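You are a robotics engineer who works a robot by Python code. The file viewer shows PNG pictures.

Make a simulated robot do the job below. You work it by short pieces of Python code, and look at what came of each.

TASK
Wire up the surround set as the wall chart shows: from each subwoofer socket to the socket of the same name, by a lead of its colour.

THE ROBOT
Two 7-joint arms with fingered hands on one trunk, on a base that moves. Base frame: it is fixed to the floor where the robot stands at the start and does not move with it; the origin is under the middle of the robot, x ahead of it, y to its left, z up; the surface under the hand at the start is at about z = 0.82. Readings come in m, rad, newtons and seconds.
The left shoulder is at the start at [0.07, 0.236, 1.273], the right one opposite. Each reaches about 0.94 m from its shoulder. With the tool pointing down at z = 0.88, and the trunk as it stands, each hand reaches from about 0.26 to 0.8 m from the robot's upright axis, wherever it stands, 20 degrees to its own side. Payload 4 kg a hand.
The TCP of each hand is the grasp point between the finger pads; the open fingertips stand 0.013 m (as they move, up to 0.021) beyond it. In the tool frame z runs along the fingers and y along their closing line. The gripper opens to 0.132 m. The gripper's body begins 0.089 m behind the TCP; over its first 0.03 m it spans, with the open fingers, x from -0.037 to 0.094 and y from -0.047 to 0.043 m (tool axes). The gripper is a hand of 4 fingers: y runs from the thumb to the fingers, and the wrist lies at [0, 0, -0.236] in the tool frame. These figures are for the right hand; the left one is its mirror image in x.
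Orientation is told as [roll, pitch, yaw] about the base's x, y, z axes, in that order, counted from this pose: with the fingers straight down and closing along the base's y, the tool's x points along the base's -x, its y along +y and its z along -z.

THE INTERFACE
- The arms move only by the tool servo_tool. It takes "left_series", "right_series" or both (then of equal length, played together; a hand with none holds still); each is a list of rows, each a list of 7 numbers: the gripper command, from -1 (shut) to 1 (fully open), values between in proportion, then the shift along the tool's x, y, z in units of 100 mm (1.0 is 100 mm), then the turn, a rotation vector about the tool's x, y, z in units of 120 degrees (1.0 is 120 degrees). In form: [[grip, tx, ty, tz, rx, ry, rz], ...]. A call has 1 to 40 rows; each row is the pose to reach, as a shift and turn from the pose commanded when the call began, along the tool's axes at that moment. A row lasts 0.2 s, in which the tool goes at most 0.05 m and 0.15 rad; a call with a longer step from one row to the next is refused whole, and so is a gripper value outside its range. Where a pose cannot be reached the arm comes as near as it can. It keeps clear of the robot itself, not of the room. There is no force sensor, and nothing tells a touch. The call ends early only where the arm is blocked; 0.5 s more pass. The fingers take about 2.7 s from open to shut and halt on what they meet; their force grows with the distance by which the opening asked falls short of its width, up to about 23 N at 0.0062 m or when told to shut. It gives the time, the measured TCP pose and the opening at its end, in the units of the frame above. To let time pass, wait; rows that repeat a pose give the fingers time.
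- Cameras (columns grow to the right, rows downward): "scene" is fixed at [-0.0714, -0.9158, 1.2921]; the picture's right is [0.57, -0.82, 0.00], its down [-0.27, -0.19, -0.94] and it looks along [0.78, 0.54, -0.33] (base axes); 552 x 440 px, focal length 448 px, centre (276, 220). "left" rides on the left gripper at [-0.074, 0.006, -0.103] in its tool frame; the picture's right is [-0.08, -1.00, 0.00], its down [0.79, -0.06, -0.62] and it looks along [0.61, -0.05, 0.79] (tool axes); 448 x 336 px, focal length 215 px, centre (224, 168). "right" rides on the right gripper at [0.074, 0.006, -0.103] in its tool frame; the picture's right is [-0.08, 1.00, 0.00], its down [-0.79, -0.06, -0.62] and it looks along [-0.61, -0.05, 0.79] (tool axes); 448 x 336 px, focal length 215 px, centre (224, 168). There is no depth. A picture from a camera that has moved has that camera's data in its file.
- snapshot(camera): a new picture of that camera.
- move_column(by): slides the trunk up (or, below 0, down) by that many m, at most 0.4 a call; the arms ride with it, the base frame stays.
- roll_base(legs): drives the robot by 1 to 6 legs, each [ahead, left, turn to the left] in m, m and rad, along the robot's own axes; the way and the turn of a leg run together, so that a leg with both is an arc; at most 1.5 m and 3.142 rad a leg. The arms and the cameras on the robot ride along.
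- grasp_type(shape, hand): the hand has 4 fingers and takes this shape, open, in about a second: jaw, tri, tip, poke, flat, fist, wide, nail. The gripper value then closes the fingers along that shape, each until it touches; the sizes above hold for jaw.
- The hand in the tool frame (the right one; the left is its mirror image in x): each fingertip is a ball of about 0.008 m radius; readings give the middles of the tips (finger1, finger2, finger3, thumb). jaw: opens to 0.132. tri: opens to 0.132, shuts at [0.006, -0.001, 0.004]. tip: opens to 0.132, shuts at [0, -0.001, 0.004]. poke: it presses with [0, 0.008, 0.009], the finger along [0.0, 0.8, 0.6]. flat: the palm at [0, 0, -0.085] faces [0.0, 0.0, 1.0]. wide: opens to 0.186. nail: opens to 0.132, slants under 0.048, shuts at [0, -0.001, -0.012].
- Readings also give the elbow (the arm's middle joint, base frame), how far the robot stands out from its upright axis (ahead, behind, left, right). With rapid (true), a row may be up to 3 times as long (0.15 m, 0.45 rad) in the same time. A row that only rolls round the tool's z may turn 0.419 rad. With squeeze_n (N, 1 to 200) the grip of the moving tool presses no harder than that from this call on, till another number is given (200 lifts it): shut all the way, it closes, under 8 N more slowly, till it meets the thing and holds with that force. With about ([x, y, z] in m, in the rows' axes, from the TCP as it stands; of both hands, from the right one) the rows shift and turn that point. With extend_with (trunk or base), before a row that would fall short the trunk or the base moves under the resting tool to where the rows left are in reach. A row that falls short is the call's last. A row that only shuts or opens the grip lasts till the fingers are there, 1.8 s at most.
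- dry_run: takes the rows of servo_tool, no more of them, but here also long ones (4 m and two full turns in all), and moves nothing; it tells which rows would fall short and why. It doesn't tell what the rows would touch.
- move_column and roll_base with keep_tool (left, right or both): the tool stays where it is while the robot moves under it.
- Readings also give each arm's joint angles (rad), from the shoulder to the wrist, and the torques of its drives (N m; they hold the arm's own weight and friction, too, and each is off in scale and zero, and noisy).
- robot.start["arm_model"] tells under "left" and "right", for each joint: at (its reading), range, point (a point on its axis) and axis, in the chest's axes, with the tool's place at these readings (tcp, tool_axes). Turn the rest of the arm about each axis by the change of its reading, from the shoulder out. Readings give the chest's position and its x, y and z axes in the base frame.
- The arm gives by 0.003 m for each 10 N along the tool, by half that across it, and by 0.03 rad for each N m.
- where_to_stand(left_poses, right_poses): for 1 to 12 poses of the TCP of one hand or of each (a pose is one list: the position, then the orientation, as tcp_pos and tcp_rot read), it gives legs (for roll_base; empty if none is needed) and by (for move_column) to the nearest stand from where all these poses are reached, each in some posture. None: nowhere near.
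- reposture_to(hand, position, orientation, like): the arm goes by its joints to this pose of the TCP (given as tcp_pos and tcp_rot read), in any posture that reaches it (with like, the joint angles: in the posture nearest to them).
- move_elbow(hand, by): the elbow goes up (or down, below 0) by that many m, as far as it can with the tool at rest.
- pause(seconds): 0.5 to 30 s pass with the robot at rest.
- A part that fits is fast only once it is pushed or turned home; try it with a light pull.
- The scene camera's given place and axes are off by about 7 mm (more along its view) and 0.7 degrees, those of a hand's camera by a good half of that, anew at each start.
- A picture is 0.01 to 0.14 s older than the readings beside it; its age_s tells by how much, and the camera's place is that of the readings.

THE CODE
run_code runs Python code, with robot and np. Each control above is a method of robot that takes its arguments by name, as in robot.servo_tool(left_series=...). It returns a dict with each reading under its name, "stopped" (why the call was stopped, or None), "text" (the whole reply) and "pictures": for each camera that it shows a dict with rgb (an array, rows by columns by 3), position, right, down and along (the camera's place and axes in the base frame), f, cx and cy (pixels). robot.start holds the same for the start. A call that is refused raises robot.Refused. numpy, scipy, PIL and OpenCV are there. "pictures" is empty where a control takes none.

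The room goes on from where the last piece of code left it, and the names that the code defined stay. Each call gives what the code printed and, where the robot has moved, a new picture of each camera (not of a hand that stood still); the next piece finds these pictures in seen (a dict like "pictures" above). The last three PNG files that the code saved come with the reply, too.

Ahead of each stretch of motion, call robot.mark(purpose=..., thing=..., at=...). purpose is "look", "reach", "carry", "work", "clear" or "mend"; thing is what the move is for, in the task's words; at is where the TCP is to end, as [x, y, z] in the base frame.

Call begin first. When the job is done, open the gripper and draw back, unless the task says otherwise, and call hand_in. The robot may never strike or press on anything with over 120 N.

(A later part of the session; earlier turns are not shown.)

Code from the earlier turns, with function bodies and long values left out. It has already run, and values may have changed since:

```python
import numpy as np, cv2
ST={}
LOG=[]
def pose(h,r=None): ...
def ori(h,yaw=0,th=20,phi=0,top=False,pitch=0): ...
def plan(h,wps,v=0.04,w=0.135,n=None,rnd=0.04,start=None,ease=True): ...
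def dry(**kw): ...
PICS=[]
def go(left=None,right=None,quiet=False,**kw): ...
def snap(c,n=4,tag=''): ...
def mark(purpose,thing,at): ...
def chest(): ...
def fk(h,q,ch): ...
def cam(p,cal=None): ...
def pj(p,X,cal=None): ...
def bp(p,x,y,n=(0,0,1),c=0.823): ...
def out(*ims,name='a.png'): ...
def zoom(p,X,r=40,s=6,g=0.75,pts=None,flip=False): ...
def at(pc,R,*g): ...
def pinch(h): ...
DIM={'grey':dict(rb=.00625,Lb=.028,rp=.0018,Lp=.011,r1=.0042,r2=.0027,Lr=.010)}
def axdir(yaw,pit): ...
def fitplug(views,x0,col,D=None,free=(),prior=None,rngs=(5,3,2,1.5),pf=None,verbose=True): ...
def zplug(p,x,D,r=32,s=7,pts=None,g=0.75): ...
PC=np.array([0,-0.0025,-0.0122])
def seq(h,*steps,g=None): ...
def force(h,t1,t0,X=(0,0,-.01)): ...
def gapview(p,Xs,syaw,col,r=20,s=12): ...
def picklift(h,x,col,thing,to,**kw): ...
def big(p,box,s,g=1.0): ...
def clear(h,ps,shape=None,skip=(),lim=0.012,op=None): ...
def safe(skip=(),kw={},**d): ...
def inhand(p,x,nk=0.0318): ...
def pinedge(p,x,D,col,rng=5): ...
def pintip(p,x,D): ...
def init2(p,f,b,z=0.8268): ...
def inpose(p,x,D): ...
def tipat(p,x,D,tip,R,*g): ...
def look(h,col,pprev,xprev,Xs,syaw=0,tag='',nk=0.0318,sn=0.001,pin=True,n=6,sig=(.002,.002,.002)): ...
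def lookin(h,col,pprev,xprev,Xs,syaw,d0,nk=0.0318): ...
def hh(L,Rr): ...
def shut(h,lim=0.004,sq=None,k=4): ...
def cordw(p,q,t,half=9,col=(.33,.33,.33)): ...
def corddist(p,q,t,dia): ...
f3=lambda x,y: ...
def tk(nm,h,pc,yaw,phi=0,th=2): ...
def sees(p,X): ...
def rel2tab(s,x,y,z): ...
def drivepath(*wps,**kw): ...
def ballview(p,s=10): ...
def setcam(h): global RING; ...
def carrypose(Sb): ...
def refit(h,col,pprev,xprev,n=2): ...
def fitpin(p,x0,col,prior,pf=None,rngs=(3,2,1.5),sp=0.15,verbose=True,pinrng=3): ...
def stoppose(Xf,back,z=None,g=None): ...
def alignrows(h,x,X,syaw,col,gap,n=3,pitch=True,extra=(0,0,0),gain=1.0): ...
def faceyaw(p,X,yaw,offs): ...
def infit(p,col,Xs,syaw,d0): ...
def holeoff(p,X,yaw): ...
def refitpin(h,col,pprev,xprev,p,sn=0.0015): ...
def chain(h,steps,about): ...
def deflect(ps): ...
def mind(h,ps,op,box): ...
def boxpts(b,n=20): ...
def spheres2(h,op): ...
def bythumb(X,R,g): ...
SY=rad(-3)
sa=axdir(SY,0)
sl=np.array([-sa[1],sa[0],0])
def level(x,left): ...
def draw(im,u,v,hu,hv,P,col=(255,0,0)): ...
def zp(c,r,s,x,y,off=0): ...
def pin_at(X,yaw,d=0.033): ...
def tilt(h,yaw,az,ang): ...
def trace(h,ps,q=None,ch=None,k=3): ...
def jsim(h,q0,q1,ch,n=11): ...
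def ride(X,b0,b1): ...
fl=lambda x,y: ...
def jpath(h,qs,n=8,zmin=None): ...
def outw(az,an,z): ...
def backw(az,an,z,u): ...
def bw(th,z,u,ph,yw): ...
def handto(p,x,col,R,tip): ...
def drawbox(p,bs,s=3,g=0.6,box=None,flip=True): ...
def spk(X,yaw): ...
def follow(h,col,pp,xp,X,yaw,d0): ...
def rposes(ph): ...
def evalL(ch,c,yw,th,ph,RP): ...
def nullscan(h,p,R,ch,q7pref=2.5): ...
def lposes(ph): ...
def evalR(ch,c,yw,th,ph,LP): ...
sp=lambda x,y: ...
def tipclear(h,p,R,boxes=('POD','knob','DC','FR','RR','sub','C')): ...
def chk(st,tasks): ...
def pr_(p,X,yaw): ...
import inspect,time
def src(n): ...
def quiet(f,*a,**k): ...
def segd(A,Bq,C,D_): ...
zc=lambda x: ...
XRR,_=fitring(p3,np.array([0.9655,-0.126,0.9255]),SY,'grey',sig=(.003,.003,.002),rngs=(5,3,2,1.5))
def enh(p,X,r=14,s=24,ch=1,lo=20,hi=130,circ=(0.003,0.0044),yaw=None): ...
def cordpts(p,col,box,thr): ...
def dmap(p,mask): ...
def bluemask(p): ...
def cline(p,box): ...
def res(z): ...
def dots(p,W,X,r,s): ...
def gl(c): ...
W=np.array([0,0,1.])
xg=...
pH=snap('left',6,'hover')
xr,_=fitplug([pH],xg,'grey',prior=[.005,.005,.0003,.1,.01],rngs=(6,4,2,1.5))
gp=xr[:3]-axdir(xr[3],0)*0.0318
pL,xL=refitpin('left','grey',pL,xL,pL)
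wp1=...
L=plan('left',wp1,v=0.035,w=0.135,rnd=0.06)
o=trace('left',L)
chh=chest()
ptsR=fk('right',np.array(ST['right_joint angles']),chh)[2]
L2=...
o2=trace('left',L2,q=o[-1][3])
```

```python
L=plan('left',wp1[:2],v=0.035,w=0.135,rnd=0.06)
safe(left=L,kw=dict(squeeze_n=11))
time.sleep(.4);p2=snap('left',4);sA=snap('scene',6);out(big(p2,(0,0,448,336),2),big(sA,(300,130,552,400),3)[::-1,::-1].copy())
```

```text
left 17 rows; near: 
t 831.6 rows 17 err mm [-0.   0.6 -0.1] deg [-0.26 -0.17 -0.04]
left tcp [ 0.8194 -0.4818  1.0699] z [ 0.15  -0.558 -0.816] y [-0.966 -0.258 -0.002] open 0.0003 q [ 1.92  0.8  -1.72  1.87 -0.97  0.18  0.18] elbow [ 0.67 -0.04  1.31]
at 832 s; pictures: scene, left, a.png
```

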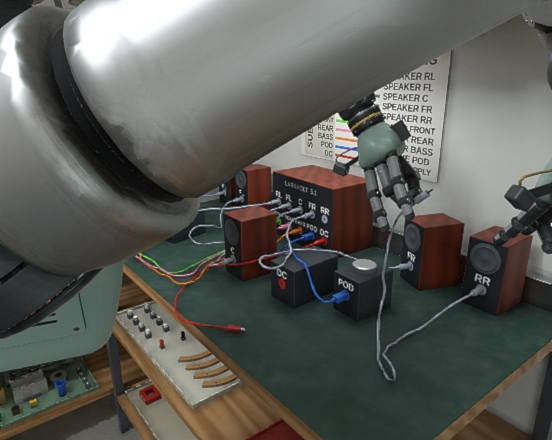

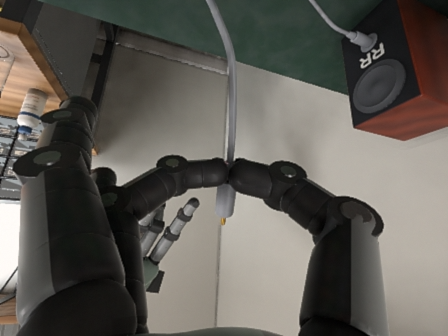

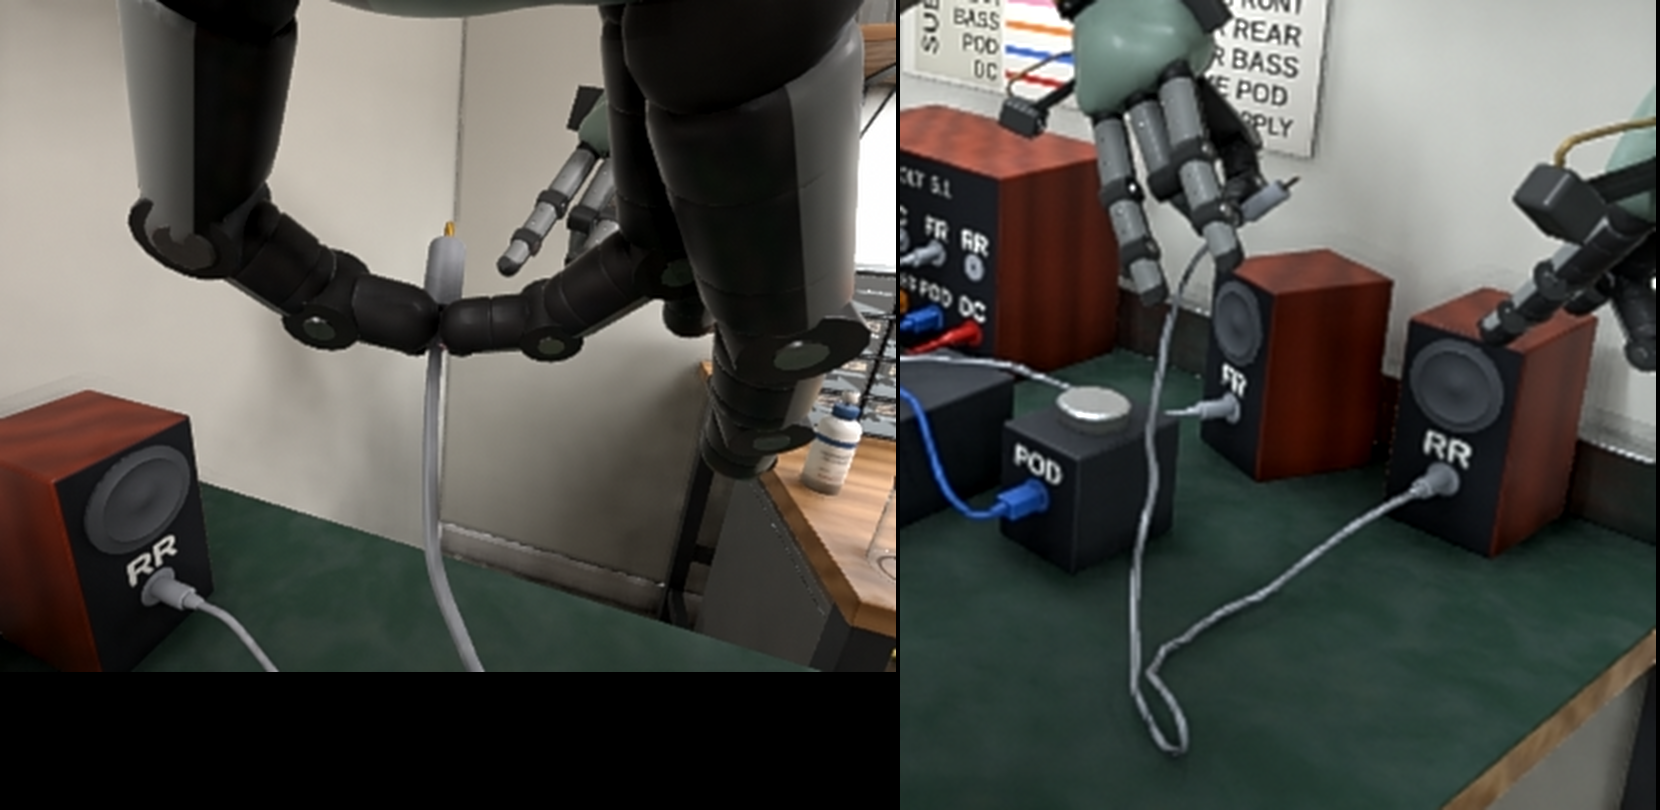

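```python
L=plan('left',[at((1.0,-0.46,1.11),ori('left',-25,55,0)),at((1.05,-0.36,1.11),ori('left',-3,55,0))],v=0.035,w=0.135,rnd=0.06);o=trace('left',L);print([round(x[1],2) for x in o]);clear('left',L,lim=0.05)
if hh(L,[pose('right')])>0.035:
    safe(left=L)
    time.sleep(.4);p2=snap('left',4);sA=snap('scene',6);out(big(p2,(0,0,448,336),2),big(sA,(300,130,552,400),3)[::-1,::-1].copy())
```

```text
max err 0.0001 min margin 0.33 elbows [[0.67, -0.04, 1.29], [0.68, -0.04, 1.27], [0.69, -0.07, 1.25], [0.69, -0.08, 1.25], [0.69, -0.08, 1.26]] q [ 1.69  0.68 -1.51  1.48 -1.14 -0.72  0.84]
[np.float64(0.45), np.float64(0.45), np.float64(0.46), np.float64(0.47), np.float64(0.48), np.float64(0.48), np.float64(0.48), np.float64(0.46), np.float64(0.41), np.float64(0.37), np.float64(0.34), np.float64(0.33)]
left 12 rows; near: 
hands apart 0.091 at row 2 (spare-spare)
left 12 rows; near: 
t 834.6 rows 12 err mm [-1.4  1.3  0.5] deg [ 0.13 -0.01  0.21]
left tcp [ 1.0584 -0.3618  1.1035] z [ 0.818 -0.038 -0.574] y [-0.049 -0.999 -0.002] open 0.0003 q [ 1.86  0.67 -1.76  1.52 -1.08 -0.62  0.97] elbow [ 0.68 -0.09  1.3 ]
at 835 s; pictures: scene, left, a.png
```

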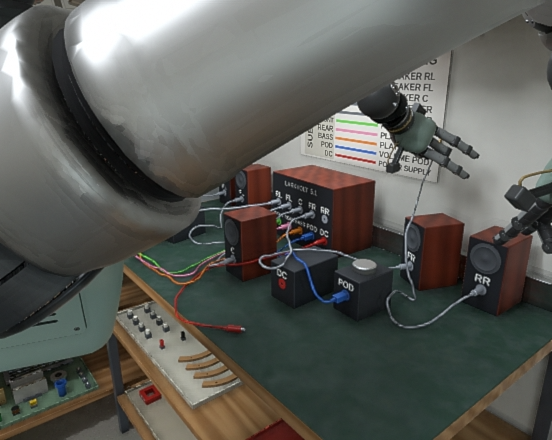

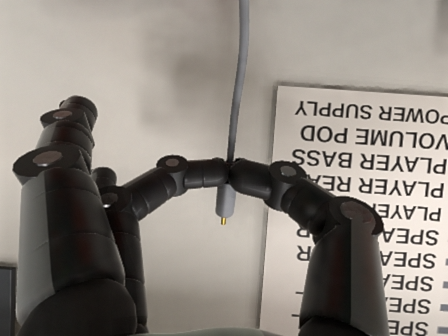

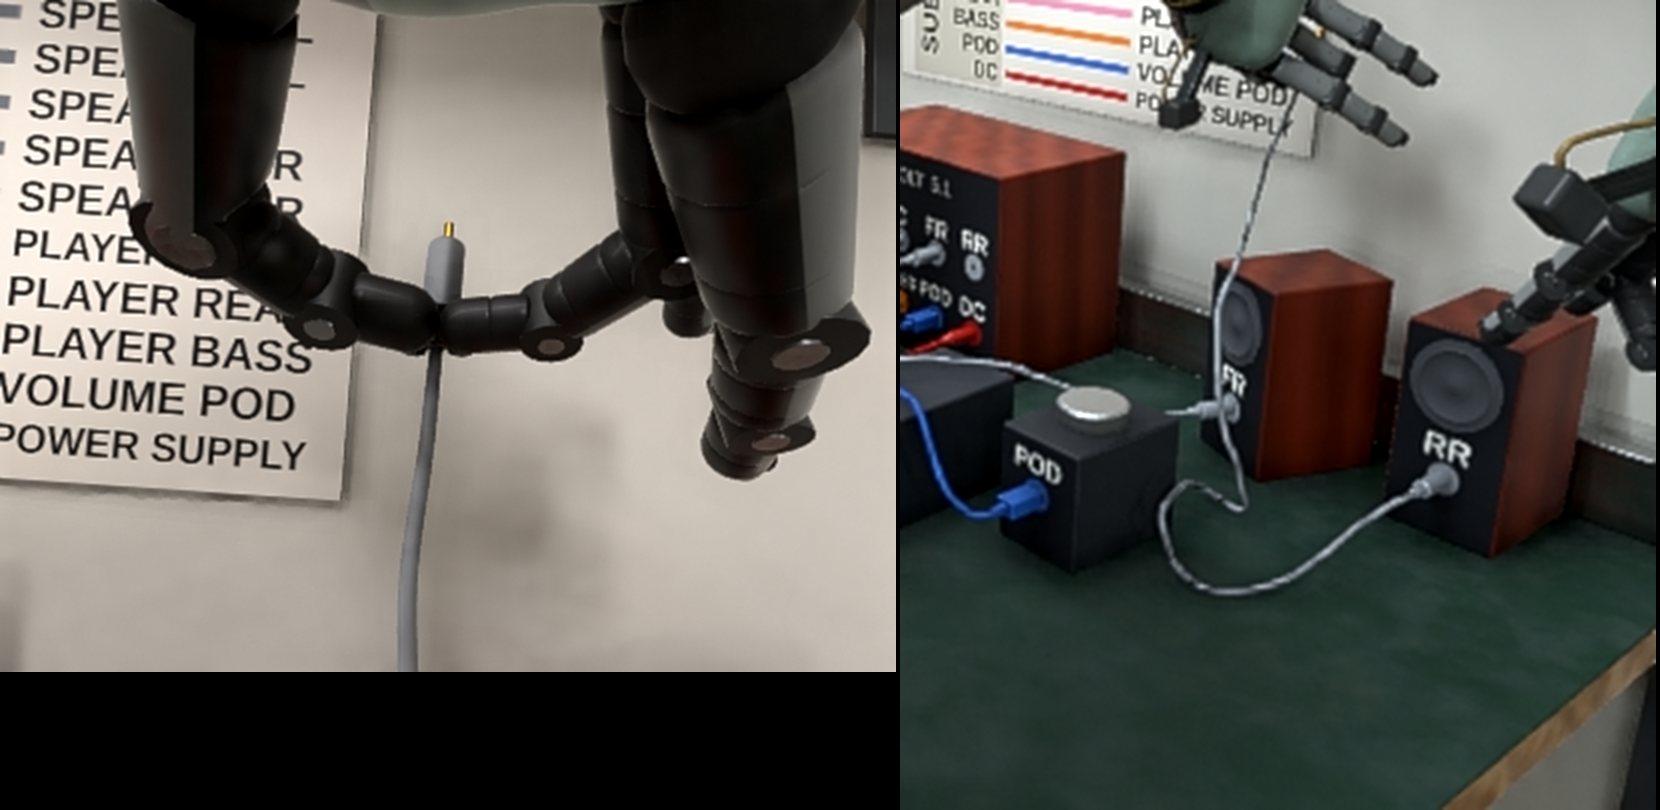

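```python
L=plan('left',[at((1.0,-0.25,1.05),ori('left',-3,45,0)),at((0.915,-0.18,1.0),ori('left',-3,17,-4)),at((0.895,-0.135,0.985),ori('left',-3,6,-8))],v=0.03,w=0.12,rnd=0.05);o=trace('left',L);print([round(float(x[1]),2) for x in o]);clear('left',L,lim=0.03)
safe(left=L)
time.sleep(.4);p2=snap('left',6);sA=snap('scene',6);out(big(p2,(0,0,448,336),2),big(sA,(240,150,520,350),3.2)[::-1,::-1].copy())
```

```text
max err 0.0001 min margin 0.05 elbows [[0.69, -0.07, 1.28], [0.66, -0.01, 1.26], [0.64, 0.01, 1.29], [0.64, 0.01, 1.31], [0.64, -0.0, 1.32]] q [ 2.06  0.9  -2.17  1.54 -1.42  0.13  0.81]
[0.34, 0.32, 0.31, 0.3, 0.29, 0.24, 0.19, 0.16, 0.12, 0.08, 0.06, 0.05]
left 12 rows; near: sub-thumb 27mm@7, sub-tip 29mm@7
left 12 rows; near: 
t 837.7 rows 12 err mm [ 0.1  2.1 -0.4] deg [-0.07  0.16 -0.  ]
left tcp [ 0.8964 -0.1338  0.9722] z [ 0.109  0.132 -0.985] y [-0.052 -0.989 -0.138] open 0.0003 q [ 2.11  0.9  -2.22  1.56 -1.39  0.16  0.82] elbow [ 0.64 -0.    1.33]
at 838 s; pictures: scene, left, a.png
```

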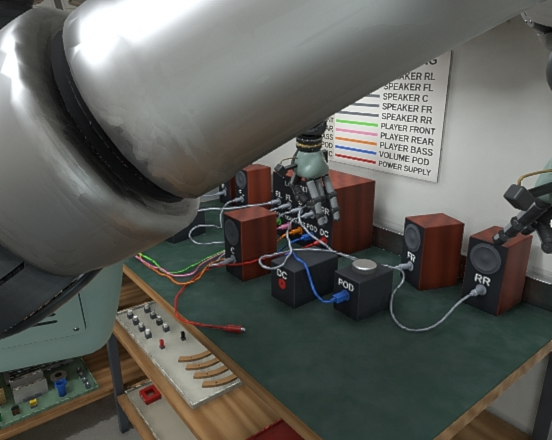

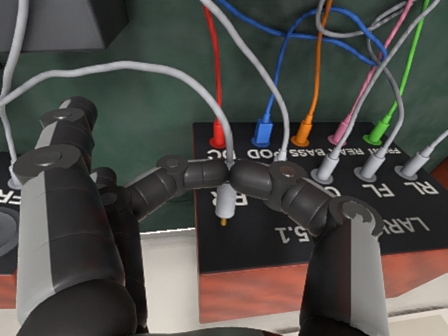

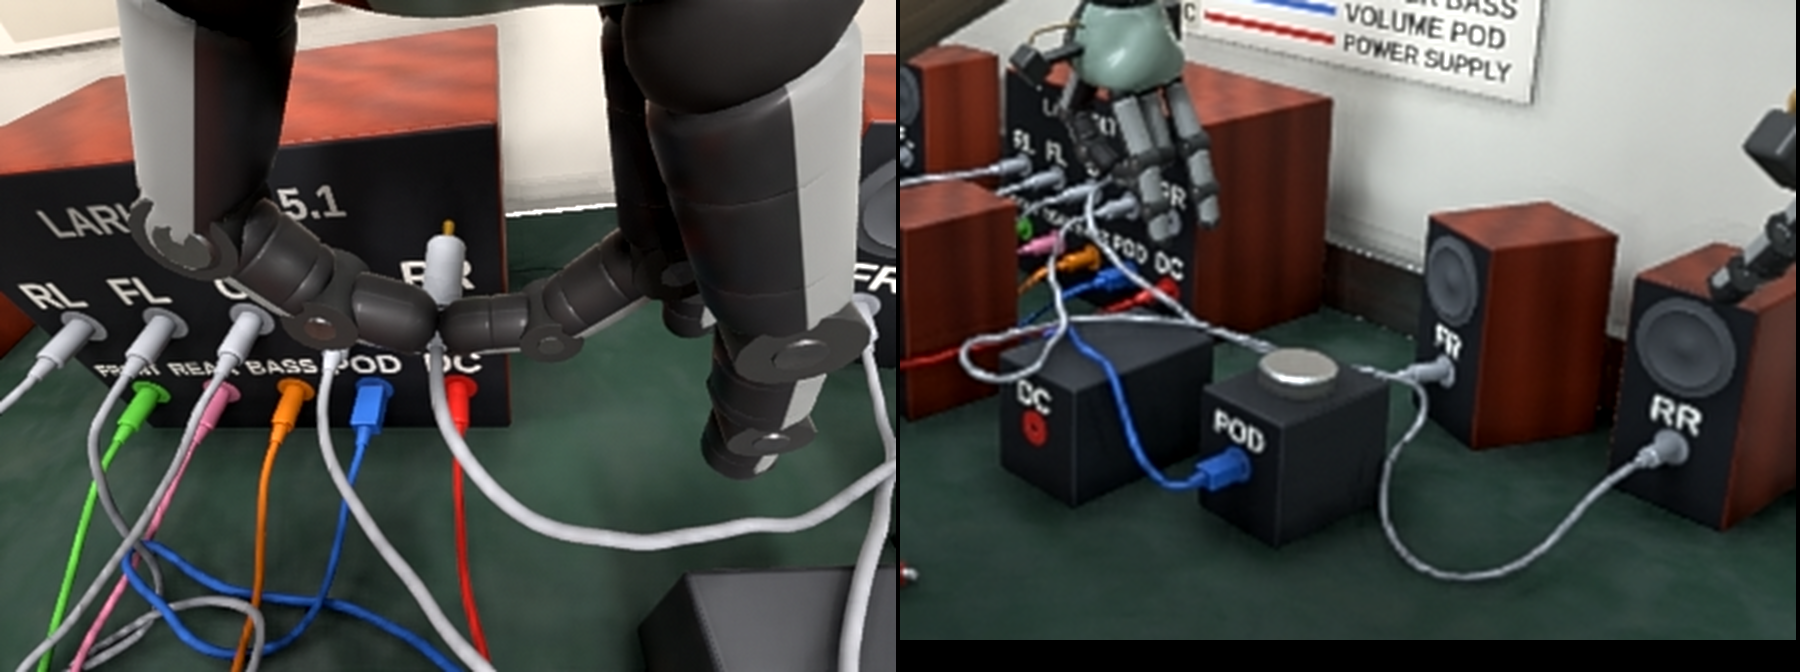

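```python
pL,xL=refitpin('left','grey',pL,xL,p2);out(zplug(pL,xL,DIM['grey'],32,8),name='b.png')
XR=np.array([0.964,-0.1258,0.9265])
Rg=ori('left',-3,-2,-10);g=handto(pL,xL,'grey',Rg,XR-sa*0.012+[0,0,0.001])
L=plan('left',[(g[0]-sa*0.004+[0,-0.001,0.025],Rg),g],v=0.02,rnd=0.03);o=trace('left',L);print(g[0]+Rg@PC)
safe(left=L)
pL,xL,X1=look('left','grey',pL,xL,XR,syaw=SY);print(pr_(pL,X1,SY),np.degrees(xL[3:5]))
out(zplug(pL,xL,DIM['grey'],40,8),big(snap('scene',6),(220,150,400,330),3.5)[::-1,::-1].copy())
```

```text
plug front [ 0.9278 -0.1369  0.987 ] yaw,pitch [-5.5 14.8] sd mm [1.01 0.15 0.59] [0.7 0.9] n [55] mad [0.12] {}
  body only: pitch 12.0 z 0.9863; pin edge strength 33
in hand [ 1.5 -0.7 -6.5] [ 0.3 -9.1]
max err 0.0001 min margin 0.04 elbows [[0.65, -0.01, 1.32], [0.67, -0.04, 1.29], [0.67, -0.04, 1.29]] q [ 1.89  0.77 -2.19  1.26 -1.41  0.22  0.68]
[ 0.9094 -0.1211  0.9284]
left 5 rows; near: 
t 839.3 rows 5 err mm [ 1.1 -1.1 -0.7] deg [ 0.02 -0.08 -0.09]
left tcp [ 0.9101 -0.1225  0.9153] z [-0.024  0.175 -0.984] y [-0.053 -0.983 -0.174] open 0.0003 q [ 1.94  0.77 -2.26  1.29 -1.37  0.26  0.71] elbow [ 0.67 -0.05  1.3 ]
plug front [ 0.9445 -0.1245  0.9251] yaw,pitch [-3.1  4. ] sd mm [0.69 0.15 0.53] [0.6 0.8] n [66] mad [0.11] {}
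  body only: pitch 6.0 z 0.9257; pin edge strength 14
ring [ 0.964  -0.1272  0.9271] yaw -3.0 sd mm [0.44 0.08 0.31] n 64 mad 0.06
tip-socket mm (along,left,up) [-9.7  1.7 -1.3] yaw err -0.1 in hand [ 2.5 -1.1 -7.6] [-0.7 -5.9]
[-52.3   0.9   0.1] [-3.0787  4.0412]
at 839 s; pictures: scene, left, b.png, a.png
```

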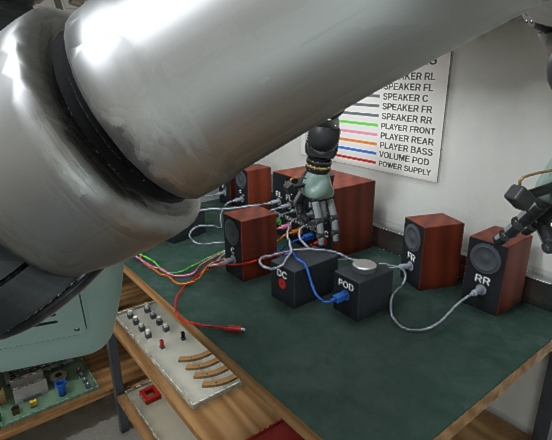

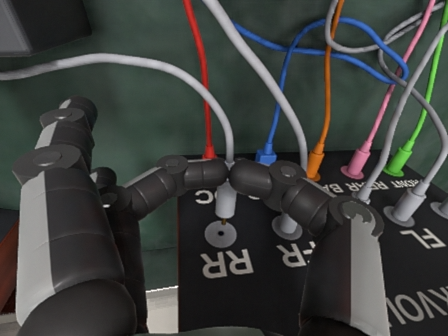

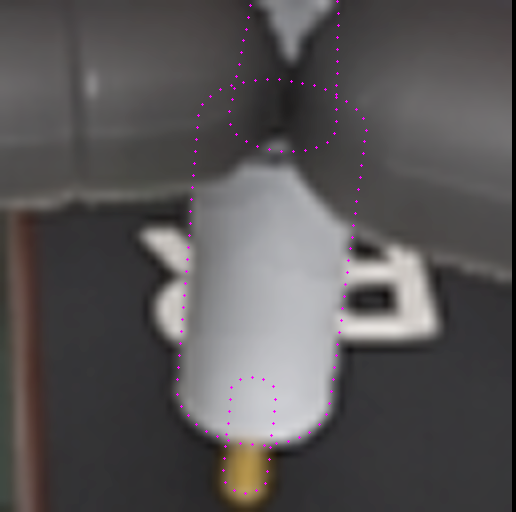

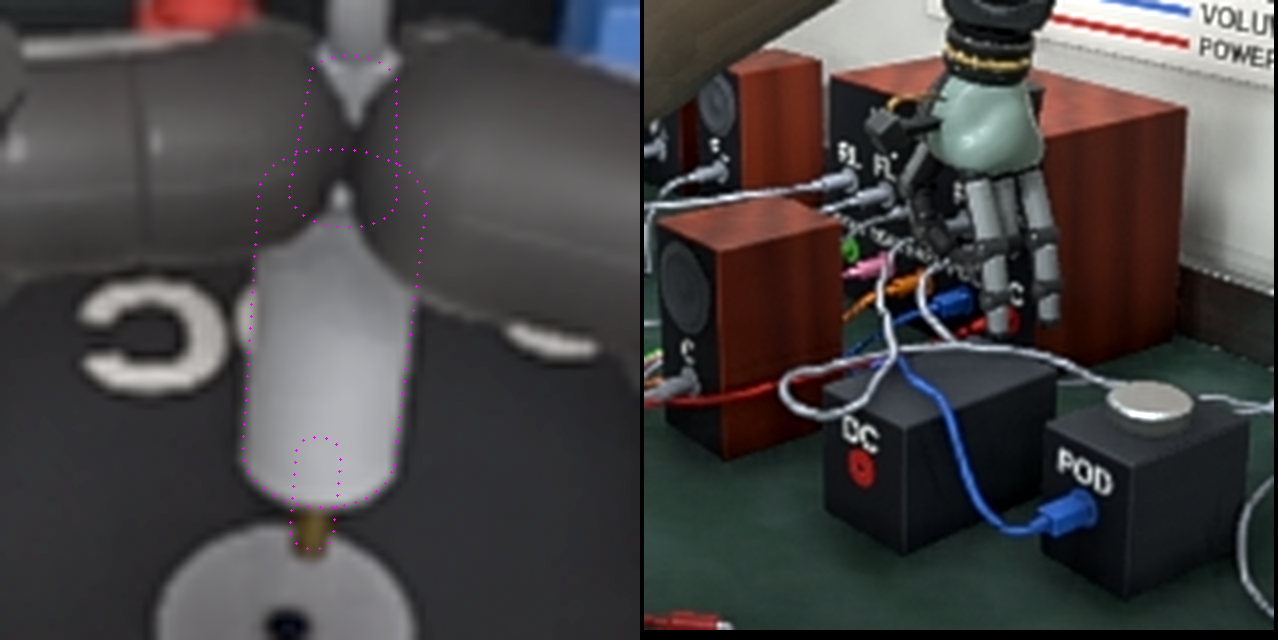

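```python
d_=sa*0.007-sl*0.0019-W*0.0012
go(left=seq('left',d_*0.6,d_))
pL,xL,X1=look('left','grey',pL,xL,X1,syaw=SY,pin=False);print(pr_(pL,X1,SY),np.degrees(xL[3:5]))
def tipoff(p,x,X,col,yaw):
    "pin's ball centre against the hole, across the line of sight (mm): up-forward, left"
    D=DIM[col];e,t,g=pinedge(p,x,D,col,rng=3);c=pj(p,X);o,M=cam(p);k=p['f']/((X-o)@M[:,2])*1e-3
    a=axdir(yaw,0);l=np.array([-a[1],a[0],0]);v=(X-o)/np.linalg.norm(X-o)
    ta=(pj(p,X+a*.001)-c)@t;tz=(pj(p,X+W*.001)-c)@t;print('tip edge past hole %.2f px; px/mm along %.2f up %.2f; ball r %.2f px; strength %.0f'%((e-c)@t,ta,tz,D['rp']*1e3*k,g))
    for gap in (0,1,2,3): print(' gap',gap,'-> dz %.1f'%((((e-c)@t)-D['rp']*1e3*k*1.05+ta*(gap+D['rp']*1e3))/tz),end=';')
    print()
tipoff(pL,xL,X1,'grey',SY)
out(zplug(pL,xL,DIM['grey'],40,8),zoom(pL,X1-sa*0.003,16,20))
```

```text
t 839.9 rows 2 err mm [-1.7 -1.1 -1.1] deg [-0.06  0.    0.  ]
left tcp [ 0.9153 -0.1258  0.913 ] z [-0.024  0.174 -0.984] y [-0.053 -0.983 -0.173] open 0.0003 q [ 1.92  0.75 -2.26  1.25 -1.37  0.27  0.69] elbow [ 0.67 -0.05  1.3 ]
plug front [ 0.9502 -0.1261  0.9224] yaw,pitch [-3.3  3.8] sd mm [0.81 0.2  0.77] [0.9 2.3] n [65] mad [0.15] {}
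ring [ 0.963  -0.1266  0.9262] yaw -3.0 sd mm [0.44 0.08 0.31] n 59 mad 0.08
tip-socket mm (along,left,up) [-2.8 -0.2 -3.1] yaw err -0.3 in hand [ 3.  -2.9 -7. ] [-0.5 -5.6]
[-45.8  -1.1  -1.2] [-3.274  3.752]
tip edge past hole -3.81 px; px/mm along 0.96 up 1.19; ball r 2.70 px; strength 14
 gap 0 -> dz -4.1; gap 1 -> dz -3.3; gap 2 -> dz -2.5; gap 3 -> dz -1.7;
at 840 s; pictures: scene, left, a.png
```

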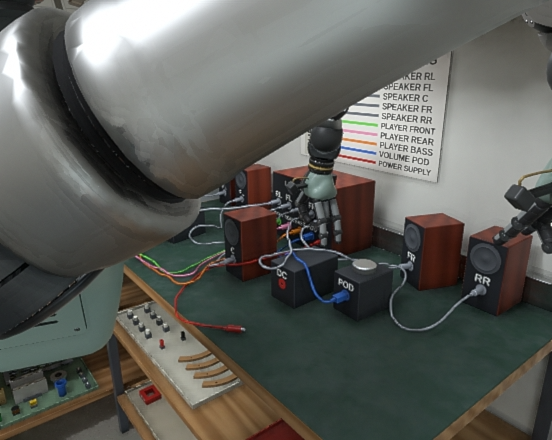

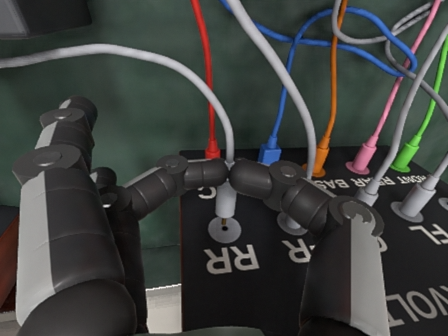

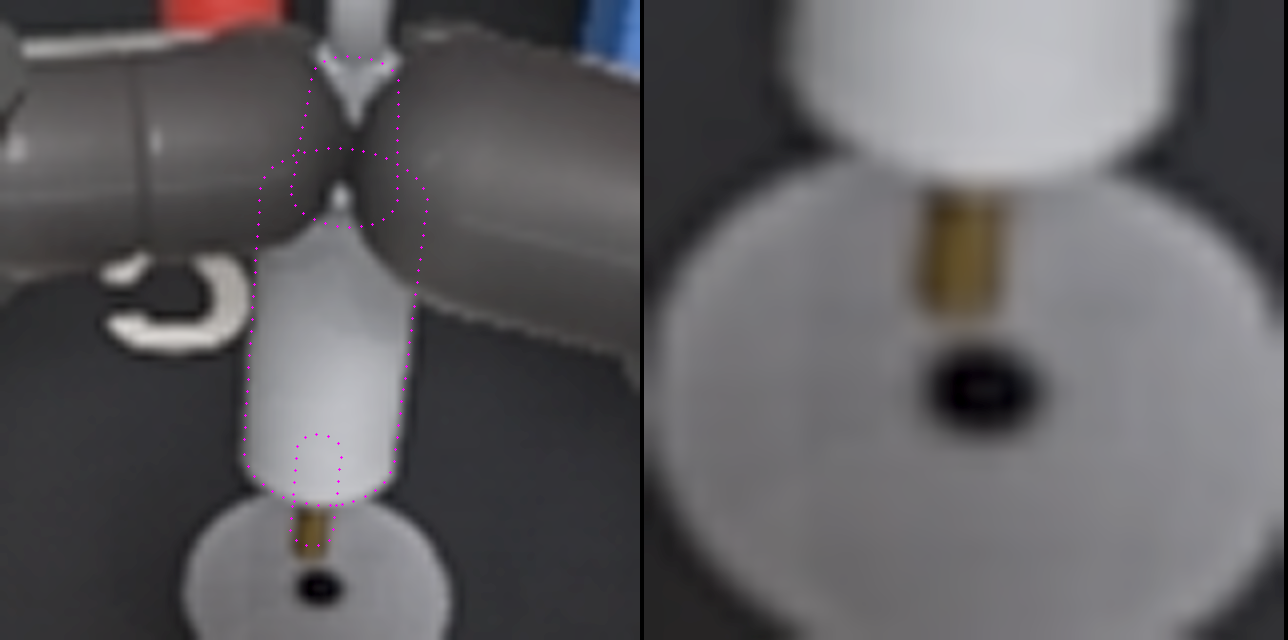

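```python
T0=LOG[-1];mark('work','grey plug into subwoofer RR',pose('left')[0]+sa*0.014)
d_=sa*0.0042+sl*0.0012+W*0.0007
go(left=seq('left',sa*0.002+sl*0.0012+W*0.0007,d_))
pL,xL,X1=lookin('left','grey',pL,xL,X1,SY,0.001);print(pr_(pL,X1,SY));tipoff(pL,xL,X1,'grey',SY)
out(zplug(pL,xL,DIM['grey'],40,8),zoom(pL,X1-sa*0.003,16,20))
```

```text
t 840.6 rows 2 err mm [ 2.6  0.2 -0.1] deg [ 0.06 -0.   -0.  ]
left tcp [ 0.9221 -0.1246  0.9136] z [-0.024  0.175 -0.984] y [-0.053 -0.983 -0.174] open 0.0003 q [ 1.92  0.73 -2.26  1.22 -1.37  0.28  0.68] elbow [ 0.67 -0.05  1.3 ]
depth -0.0 yaw err -1.7 pitch 8.5 in hand [-0.5 -2.9 -6.7] [  0.2 -10.5] socket [ 0.9632 -0.1262  0.9272] moved [0.1 0.3 1.1] open 0.0003
force on hand [-0.3 -0.3 -0.1] resid [ 0.8 -0.6 -1.4 -0.5  0.2  0.6 -0. ]
[-41.5  -0.4  -0.6]
tip edge past hole 1.50 px; px/mm along 1.00 up 1.18; ball r 2.74 px; strength 17
 gap 0 -> dz 0.3; gap 1 -> dz 1.2; gap 2 -> dz 2.0; gap 3 -> dz 2.9;
at 841 s; pictures: scene, left, a.png
```

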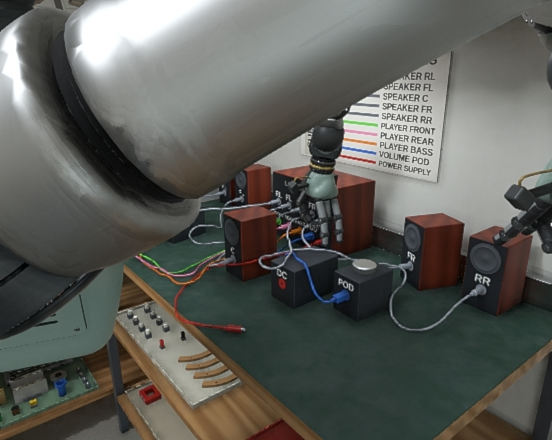

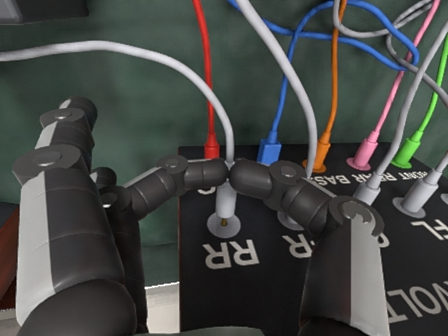

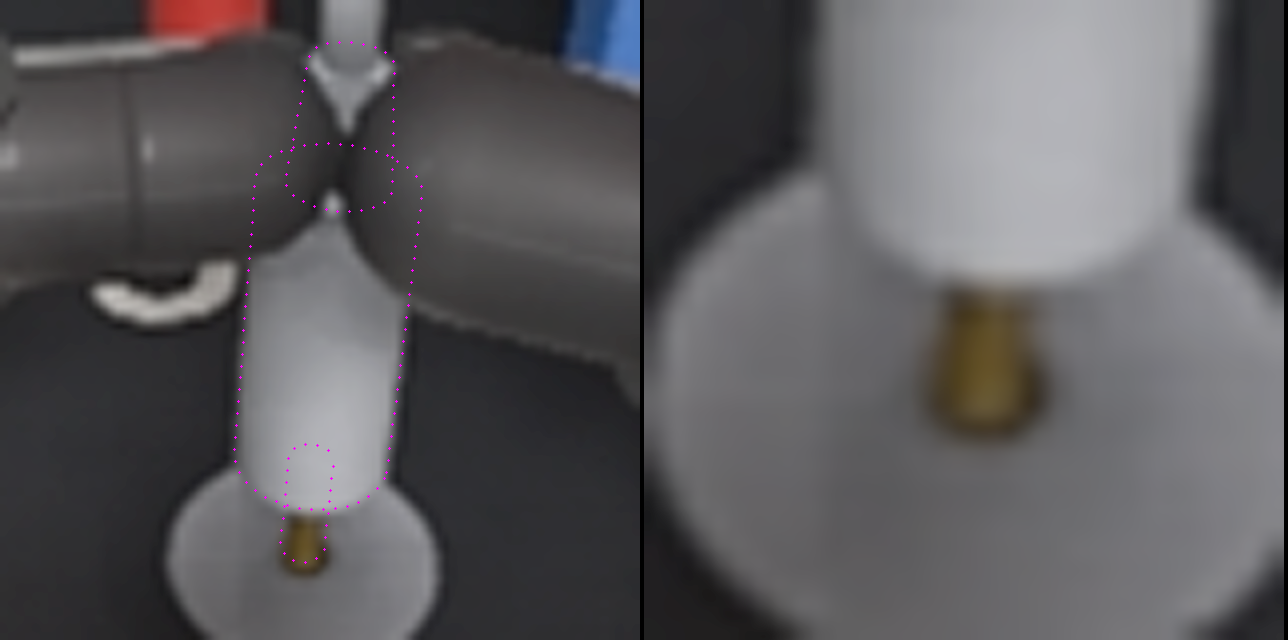

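```python
pc=pinch('left')
L=chain('left',[(sa*0.002-W*0.0004,-sl*0),(sa*0.004+W*0.0005,-sl*1),(sa*0.006+W*0.0035,-sl*3),(sa*0.0085+W*0.005-sl*0.0003,-sl*5)],pc)
go(left=L)
pL,xL,X1=lookin('left','grey',pL,xL,X1,SY,0.006);print(pr_(pL,X1,SY))
out(zplug(pL,xL,DIM['grey'],40,8),zoom(pL,X1-sa*0.003,16,20))
```

```text
t 841.8 rows 4 err mm [-4.1  0.5  0.3] deg [0.22 0.46 0.18]
left tcp [ 0.9276 -0.125   0.9189] z [ 0.053  0.175 -0.983] y [-0.036 -0.984 -0.177] open 0.0003 q [ 1.96  0.78 -2.28  1.31 -1.31  0.21  0.75] elbow [ 0.67 -0.04  1.31]
depth 4.8 yaw err -3.3 pitch 4.2 in hand [-1.9 -3.5 -5.8] [ 3.4 -2.2] socket [ 0.9622 -0.1266  0.928 ] moved [-1.  -0.4  0.8] open 0.0003
force on hand [-6.9  1.2 -1.5] resid [-0.4 -1.6 -0.3 -1.5 -0.2  0.4 -0.1]
[-36.5   0.5   3.5]
at 842 s; pictures: scene, left, a.png
```

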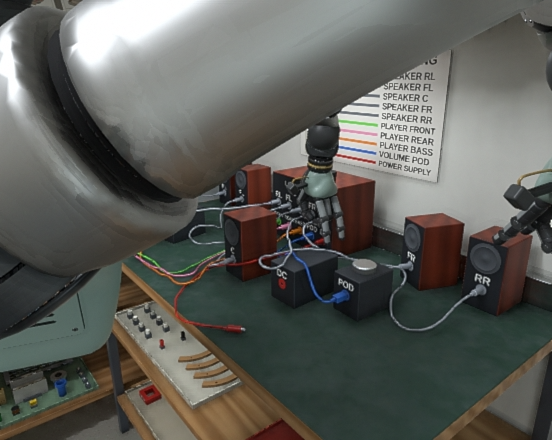

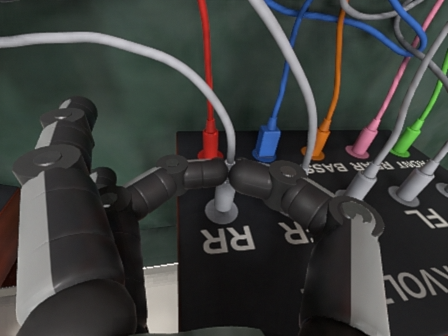

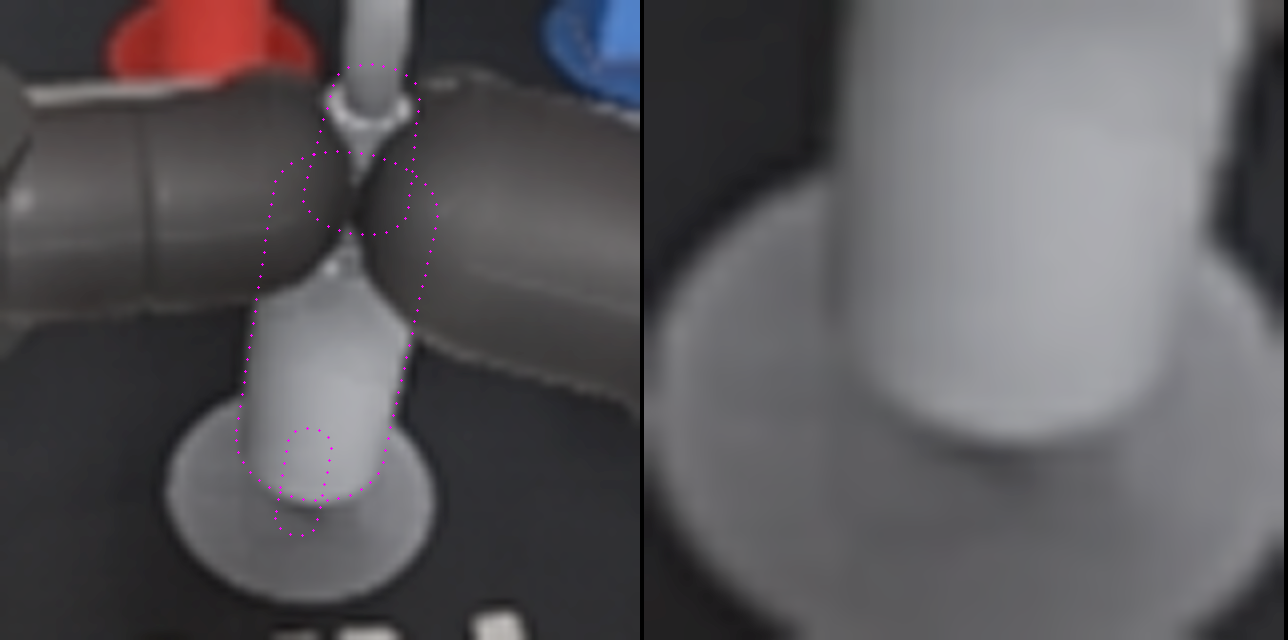

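```python
pc=pinch('left')
L=chain('left',[(sa*0.0035+W*0.0005-sl*0.001,-sl*1),(sa*0.007+W*0.0008-sl*0.0017,-sl*2),(sa*0.0105+W*0.001-sl*0.002,-sl*3)],pc)
go(left=L)
time.sleep(.4);p7=snap('left',10);x7,X7=infit(p7,'grey',X1,SY,0.0095);force('left',LOG[-1],T0)
out(gapview(p7,X7,SY,'grey'))
```

```text
t 842.6 rows 3 err mm [-5.7  2.  -1. ] deg [-0.02  0.31 -0.06]
left tcp [ 0.9329 -0.1255  0.9189] z [ 0.099  0.172 -0.98 ] y [-0.029 -0.984 -0.175] open 0.0003 q [ 1.96  0.79 -2.27  1.34 -1.28  0.17  0.77] elbow [ 0.67 -0.04  1.3 ]
607 depth 10.1 yaw -2.7 pitch 5.0 ring [ 0.9626 -0.1257  0.9288] pinch-ring [-31.2  -0.5   4.1] hand yaw -2.6
force on hand [-16.7   0.9  -4.5] resid [-0.4 -0.9  0.1  0.1 -0.2 -0.3 -0.8]
at 843 s; pictures: scene, left, a.png
```

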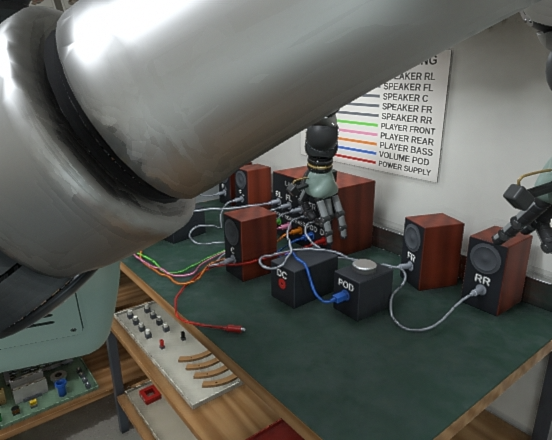

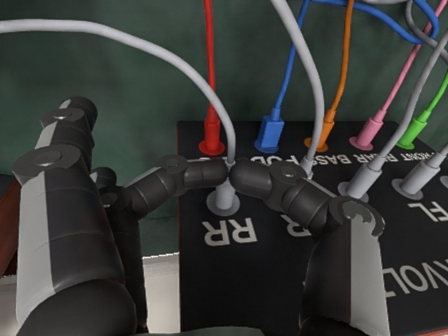

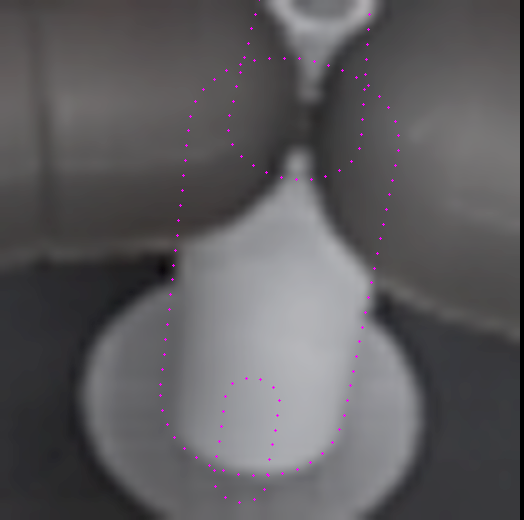

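```python
mark('work','grey plug in subwoofer RR (light pull)',pose('left')[0]-sa*0.004)
go(left=seq('left',-sa*0.006+sl*0.0005,-sa*0.012+sl*0.0012))
time.sleep(.4);p8=snap('left',10);x8,X8=infit(p8,'grey',X7,SY,0.0095);force('left',LOG[-1],T0)
sA=snap('scene',8)
out(gapview(p8,X8,SY,'grey'),big(sA,(150,210,400,360),4)[::-1,::-1].copy())
```

```text
t 843.3 rows 2 err mm [11.6 -2.2  0. ] deg [-0.25 -0.56 -0.14]
left tcp [ 0.9326 -0.1259  0.9189] z [ 0.109  0.167 -0.98 ] y [-0.029 -0.985 -0.171] open 0.0003 q [ 1.97  0.82 -2.26  1.38 -1.28  0.14  0.78] elbow [ 0.66 -0.03  1.31]
608 depth 10.0 yaw -1.1 pitch 3.7 ring [ 0.9652 -0.1263  0.9278] pinch-ring [-31.3  -1.1   3.9] hand yaw -2.7
force on hand [ 3.   1.3 -2.4] resid [-0.8 -1.6  0.4  0.1 -0.4 -0.5  0.6]
at 843 s; pictures: scene, a.png
```

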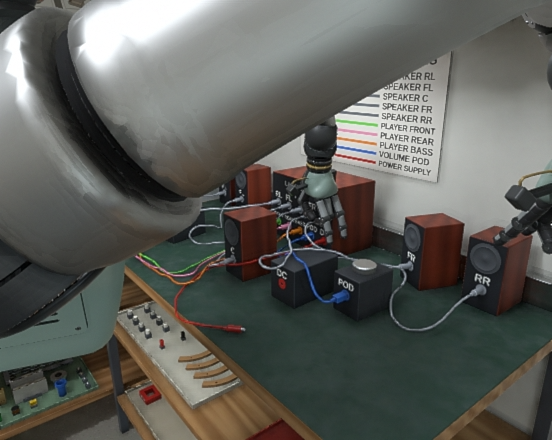

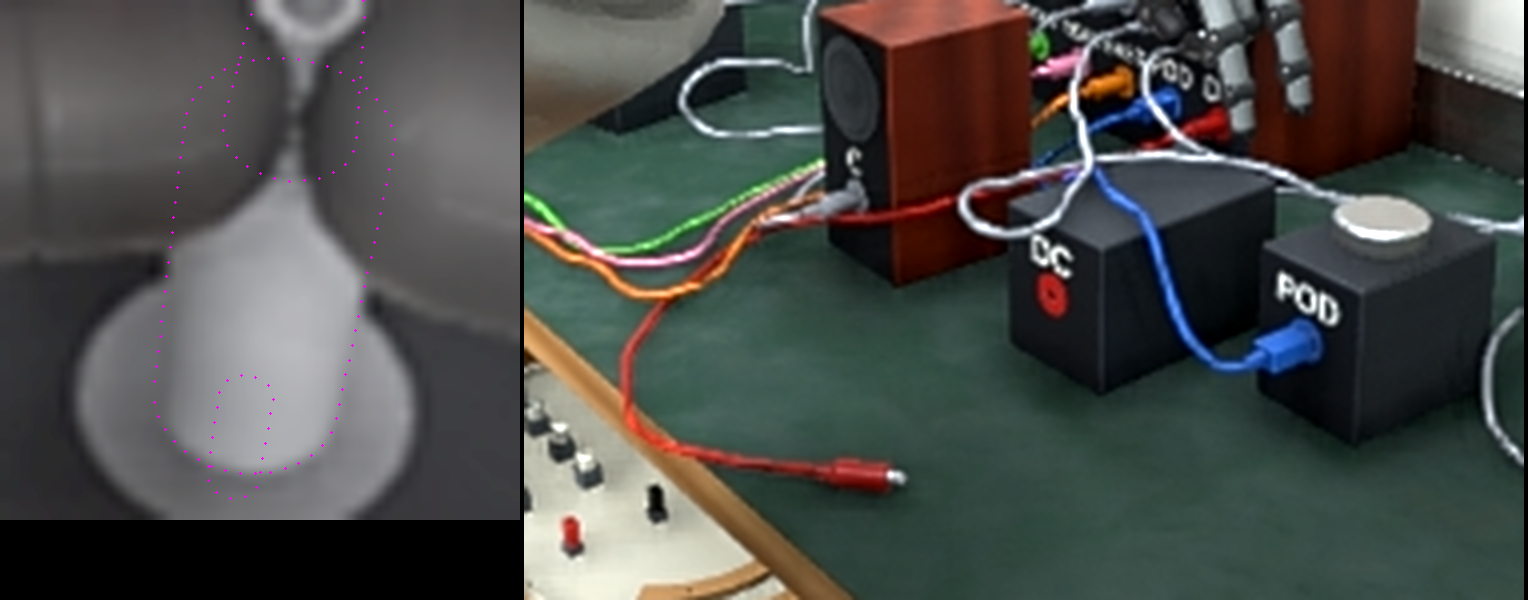

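```python
pG=[p for p in PICS if p.get('cam')=='left' and 'pose' in p and np.linalg.norm(p['pose'][0]-[0.6804,-0.3485,0.8485])<0.003][-1]
f0=bp(pG,50,52,c=0.8263);b0=bp(pG,8,22,c=0.8263);d_=f0-b0;print(f0,np.degrees(np.arctan2(d_[1],d_[0])))
xq,_=fitplug([pG],np.r_[f0,np.arctan2(d_[1],d_[0]),0],'red',prior=[.008,.008,.0003,.3,.01],rngs=(6,4,2,1.5))
out(zplug(sA,xq,DIM['red'],25,10))
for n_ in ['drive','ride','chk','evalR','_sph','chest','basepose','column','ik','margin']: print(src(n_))
```

```text
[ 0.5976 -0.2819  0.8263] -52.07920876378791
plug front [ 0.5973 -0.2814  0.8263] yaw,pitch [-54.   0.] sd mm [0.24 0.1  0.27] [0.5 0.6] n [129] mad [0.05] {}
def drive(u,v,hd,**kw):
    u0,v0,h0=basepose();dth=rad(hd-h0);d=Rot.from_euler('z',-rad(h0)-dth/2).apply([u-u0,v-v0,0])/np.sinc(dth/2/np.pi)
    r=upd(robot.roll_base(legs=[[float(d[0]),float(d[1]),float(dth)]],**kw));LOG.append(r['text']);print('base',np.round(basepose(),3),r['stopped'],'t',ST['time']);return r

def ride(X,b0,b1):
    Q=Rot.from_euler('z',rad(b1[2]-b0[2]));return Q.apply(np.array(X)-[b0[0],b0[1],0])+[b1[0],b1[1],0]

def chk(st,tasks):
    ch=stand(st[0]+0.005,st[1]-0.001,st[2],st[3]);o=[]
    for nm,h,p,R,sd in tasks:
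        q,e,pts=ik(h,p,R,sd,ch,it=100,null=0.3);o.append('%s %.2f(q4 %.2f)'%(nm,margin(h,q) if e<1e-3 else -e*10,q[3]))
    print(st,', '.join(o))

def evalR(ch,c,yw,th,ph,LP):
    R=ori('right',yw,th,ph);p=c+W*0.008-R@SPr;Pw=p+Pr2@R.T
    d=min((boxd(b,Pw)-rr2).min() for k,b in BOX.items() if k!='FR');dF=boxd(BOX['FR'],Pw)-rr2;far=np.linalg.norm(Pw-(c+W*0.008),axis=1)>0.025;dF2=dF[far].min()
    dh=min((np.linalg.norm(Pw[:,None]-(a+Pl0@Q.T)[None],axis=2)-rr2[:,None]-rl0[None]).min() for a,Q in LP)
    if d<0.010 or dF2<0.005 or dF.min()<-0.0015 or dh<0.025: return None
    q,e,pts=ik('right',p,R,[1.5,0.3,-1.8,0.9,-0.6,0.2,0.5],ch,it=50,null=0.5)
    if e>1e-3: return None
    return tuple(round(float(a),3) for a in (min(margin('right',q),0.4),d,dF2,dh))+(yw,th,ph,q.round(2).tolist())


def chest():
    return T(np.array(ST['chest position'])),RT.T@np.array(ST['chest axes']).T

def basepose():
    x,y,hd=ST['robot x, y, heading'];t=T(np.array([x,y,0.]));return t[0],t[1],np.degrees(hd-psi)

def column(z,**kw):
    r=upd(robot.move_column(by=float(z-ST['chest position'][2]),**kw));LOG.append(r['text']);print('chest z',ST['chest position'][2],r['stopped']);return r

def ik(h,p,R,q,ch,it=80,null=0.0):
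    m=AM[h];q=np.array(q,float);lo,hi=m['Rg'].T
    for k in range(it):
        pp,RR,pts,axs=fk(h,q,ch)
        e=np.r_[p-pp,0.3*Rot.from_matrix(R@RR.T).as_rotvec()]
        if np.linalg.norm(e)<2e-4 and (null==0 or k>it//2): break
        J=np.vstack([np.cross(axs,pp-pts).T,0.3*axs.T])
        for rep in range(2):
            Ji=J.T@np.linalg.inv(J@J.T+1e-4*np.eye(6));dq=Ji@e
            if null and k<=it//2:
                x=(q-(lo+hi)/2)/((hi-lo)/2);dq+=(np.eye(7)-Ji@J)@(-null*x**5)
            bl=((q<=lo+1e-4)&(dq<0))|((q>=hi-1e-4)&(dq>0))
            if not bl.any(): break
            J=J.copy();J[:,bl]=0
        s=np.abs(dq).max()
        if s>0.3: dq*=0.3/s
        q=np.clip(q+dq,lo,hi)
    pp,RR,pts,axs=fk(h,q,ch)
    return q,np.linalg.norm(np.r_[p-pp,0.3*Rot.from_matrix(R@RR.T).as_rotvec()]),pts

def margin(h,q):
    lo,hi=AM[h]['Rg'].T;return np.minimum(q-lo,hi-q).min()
at 843 s; pictures: a.png
```

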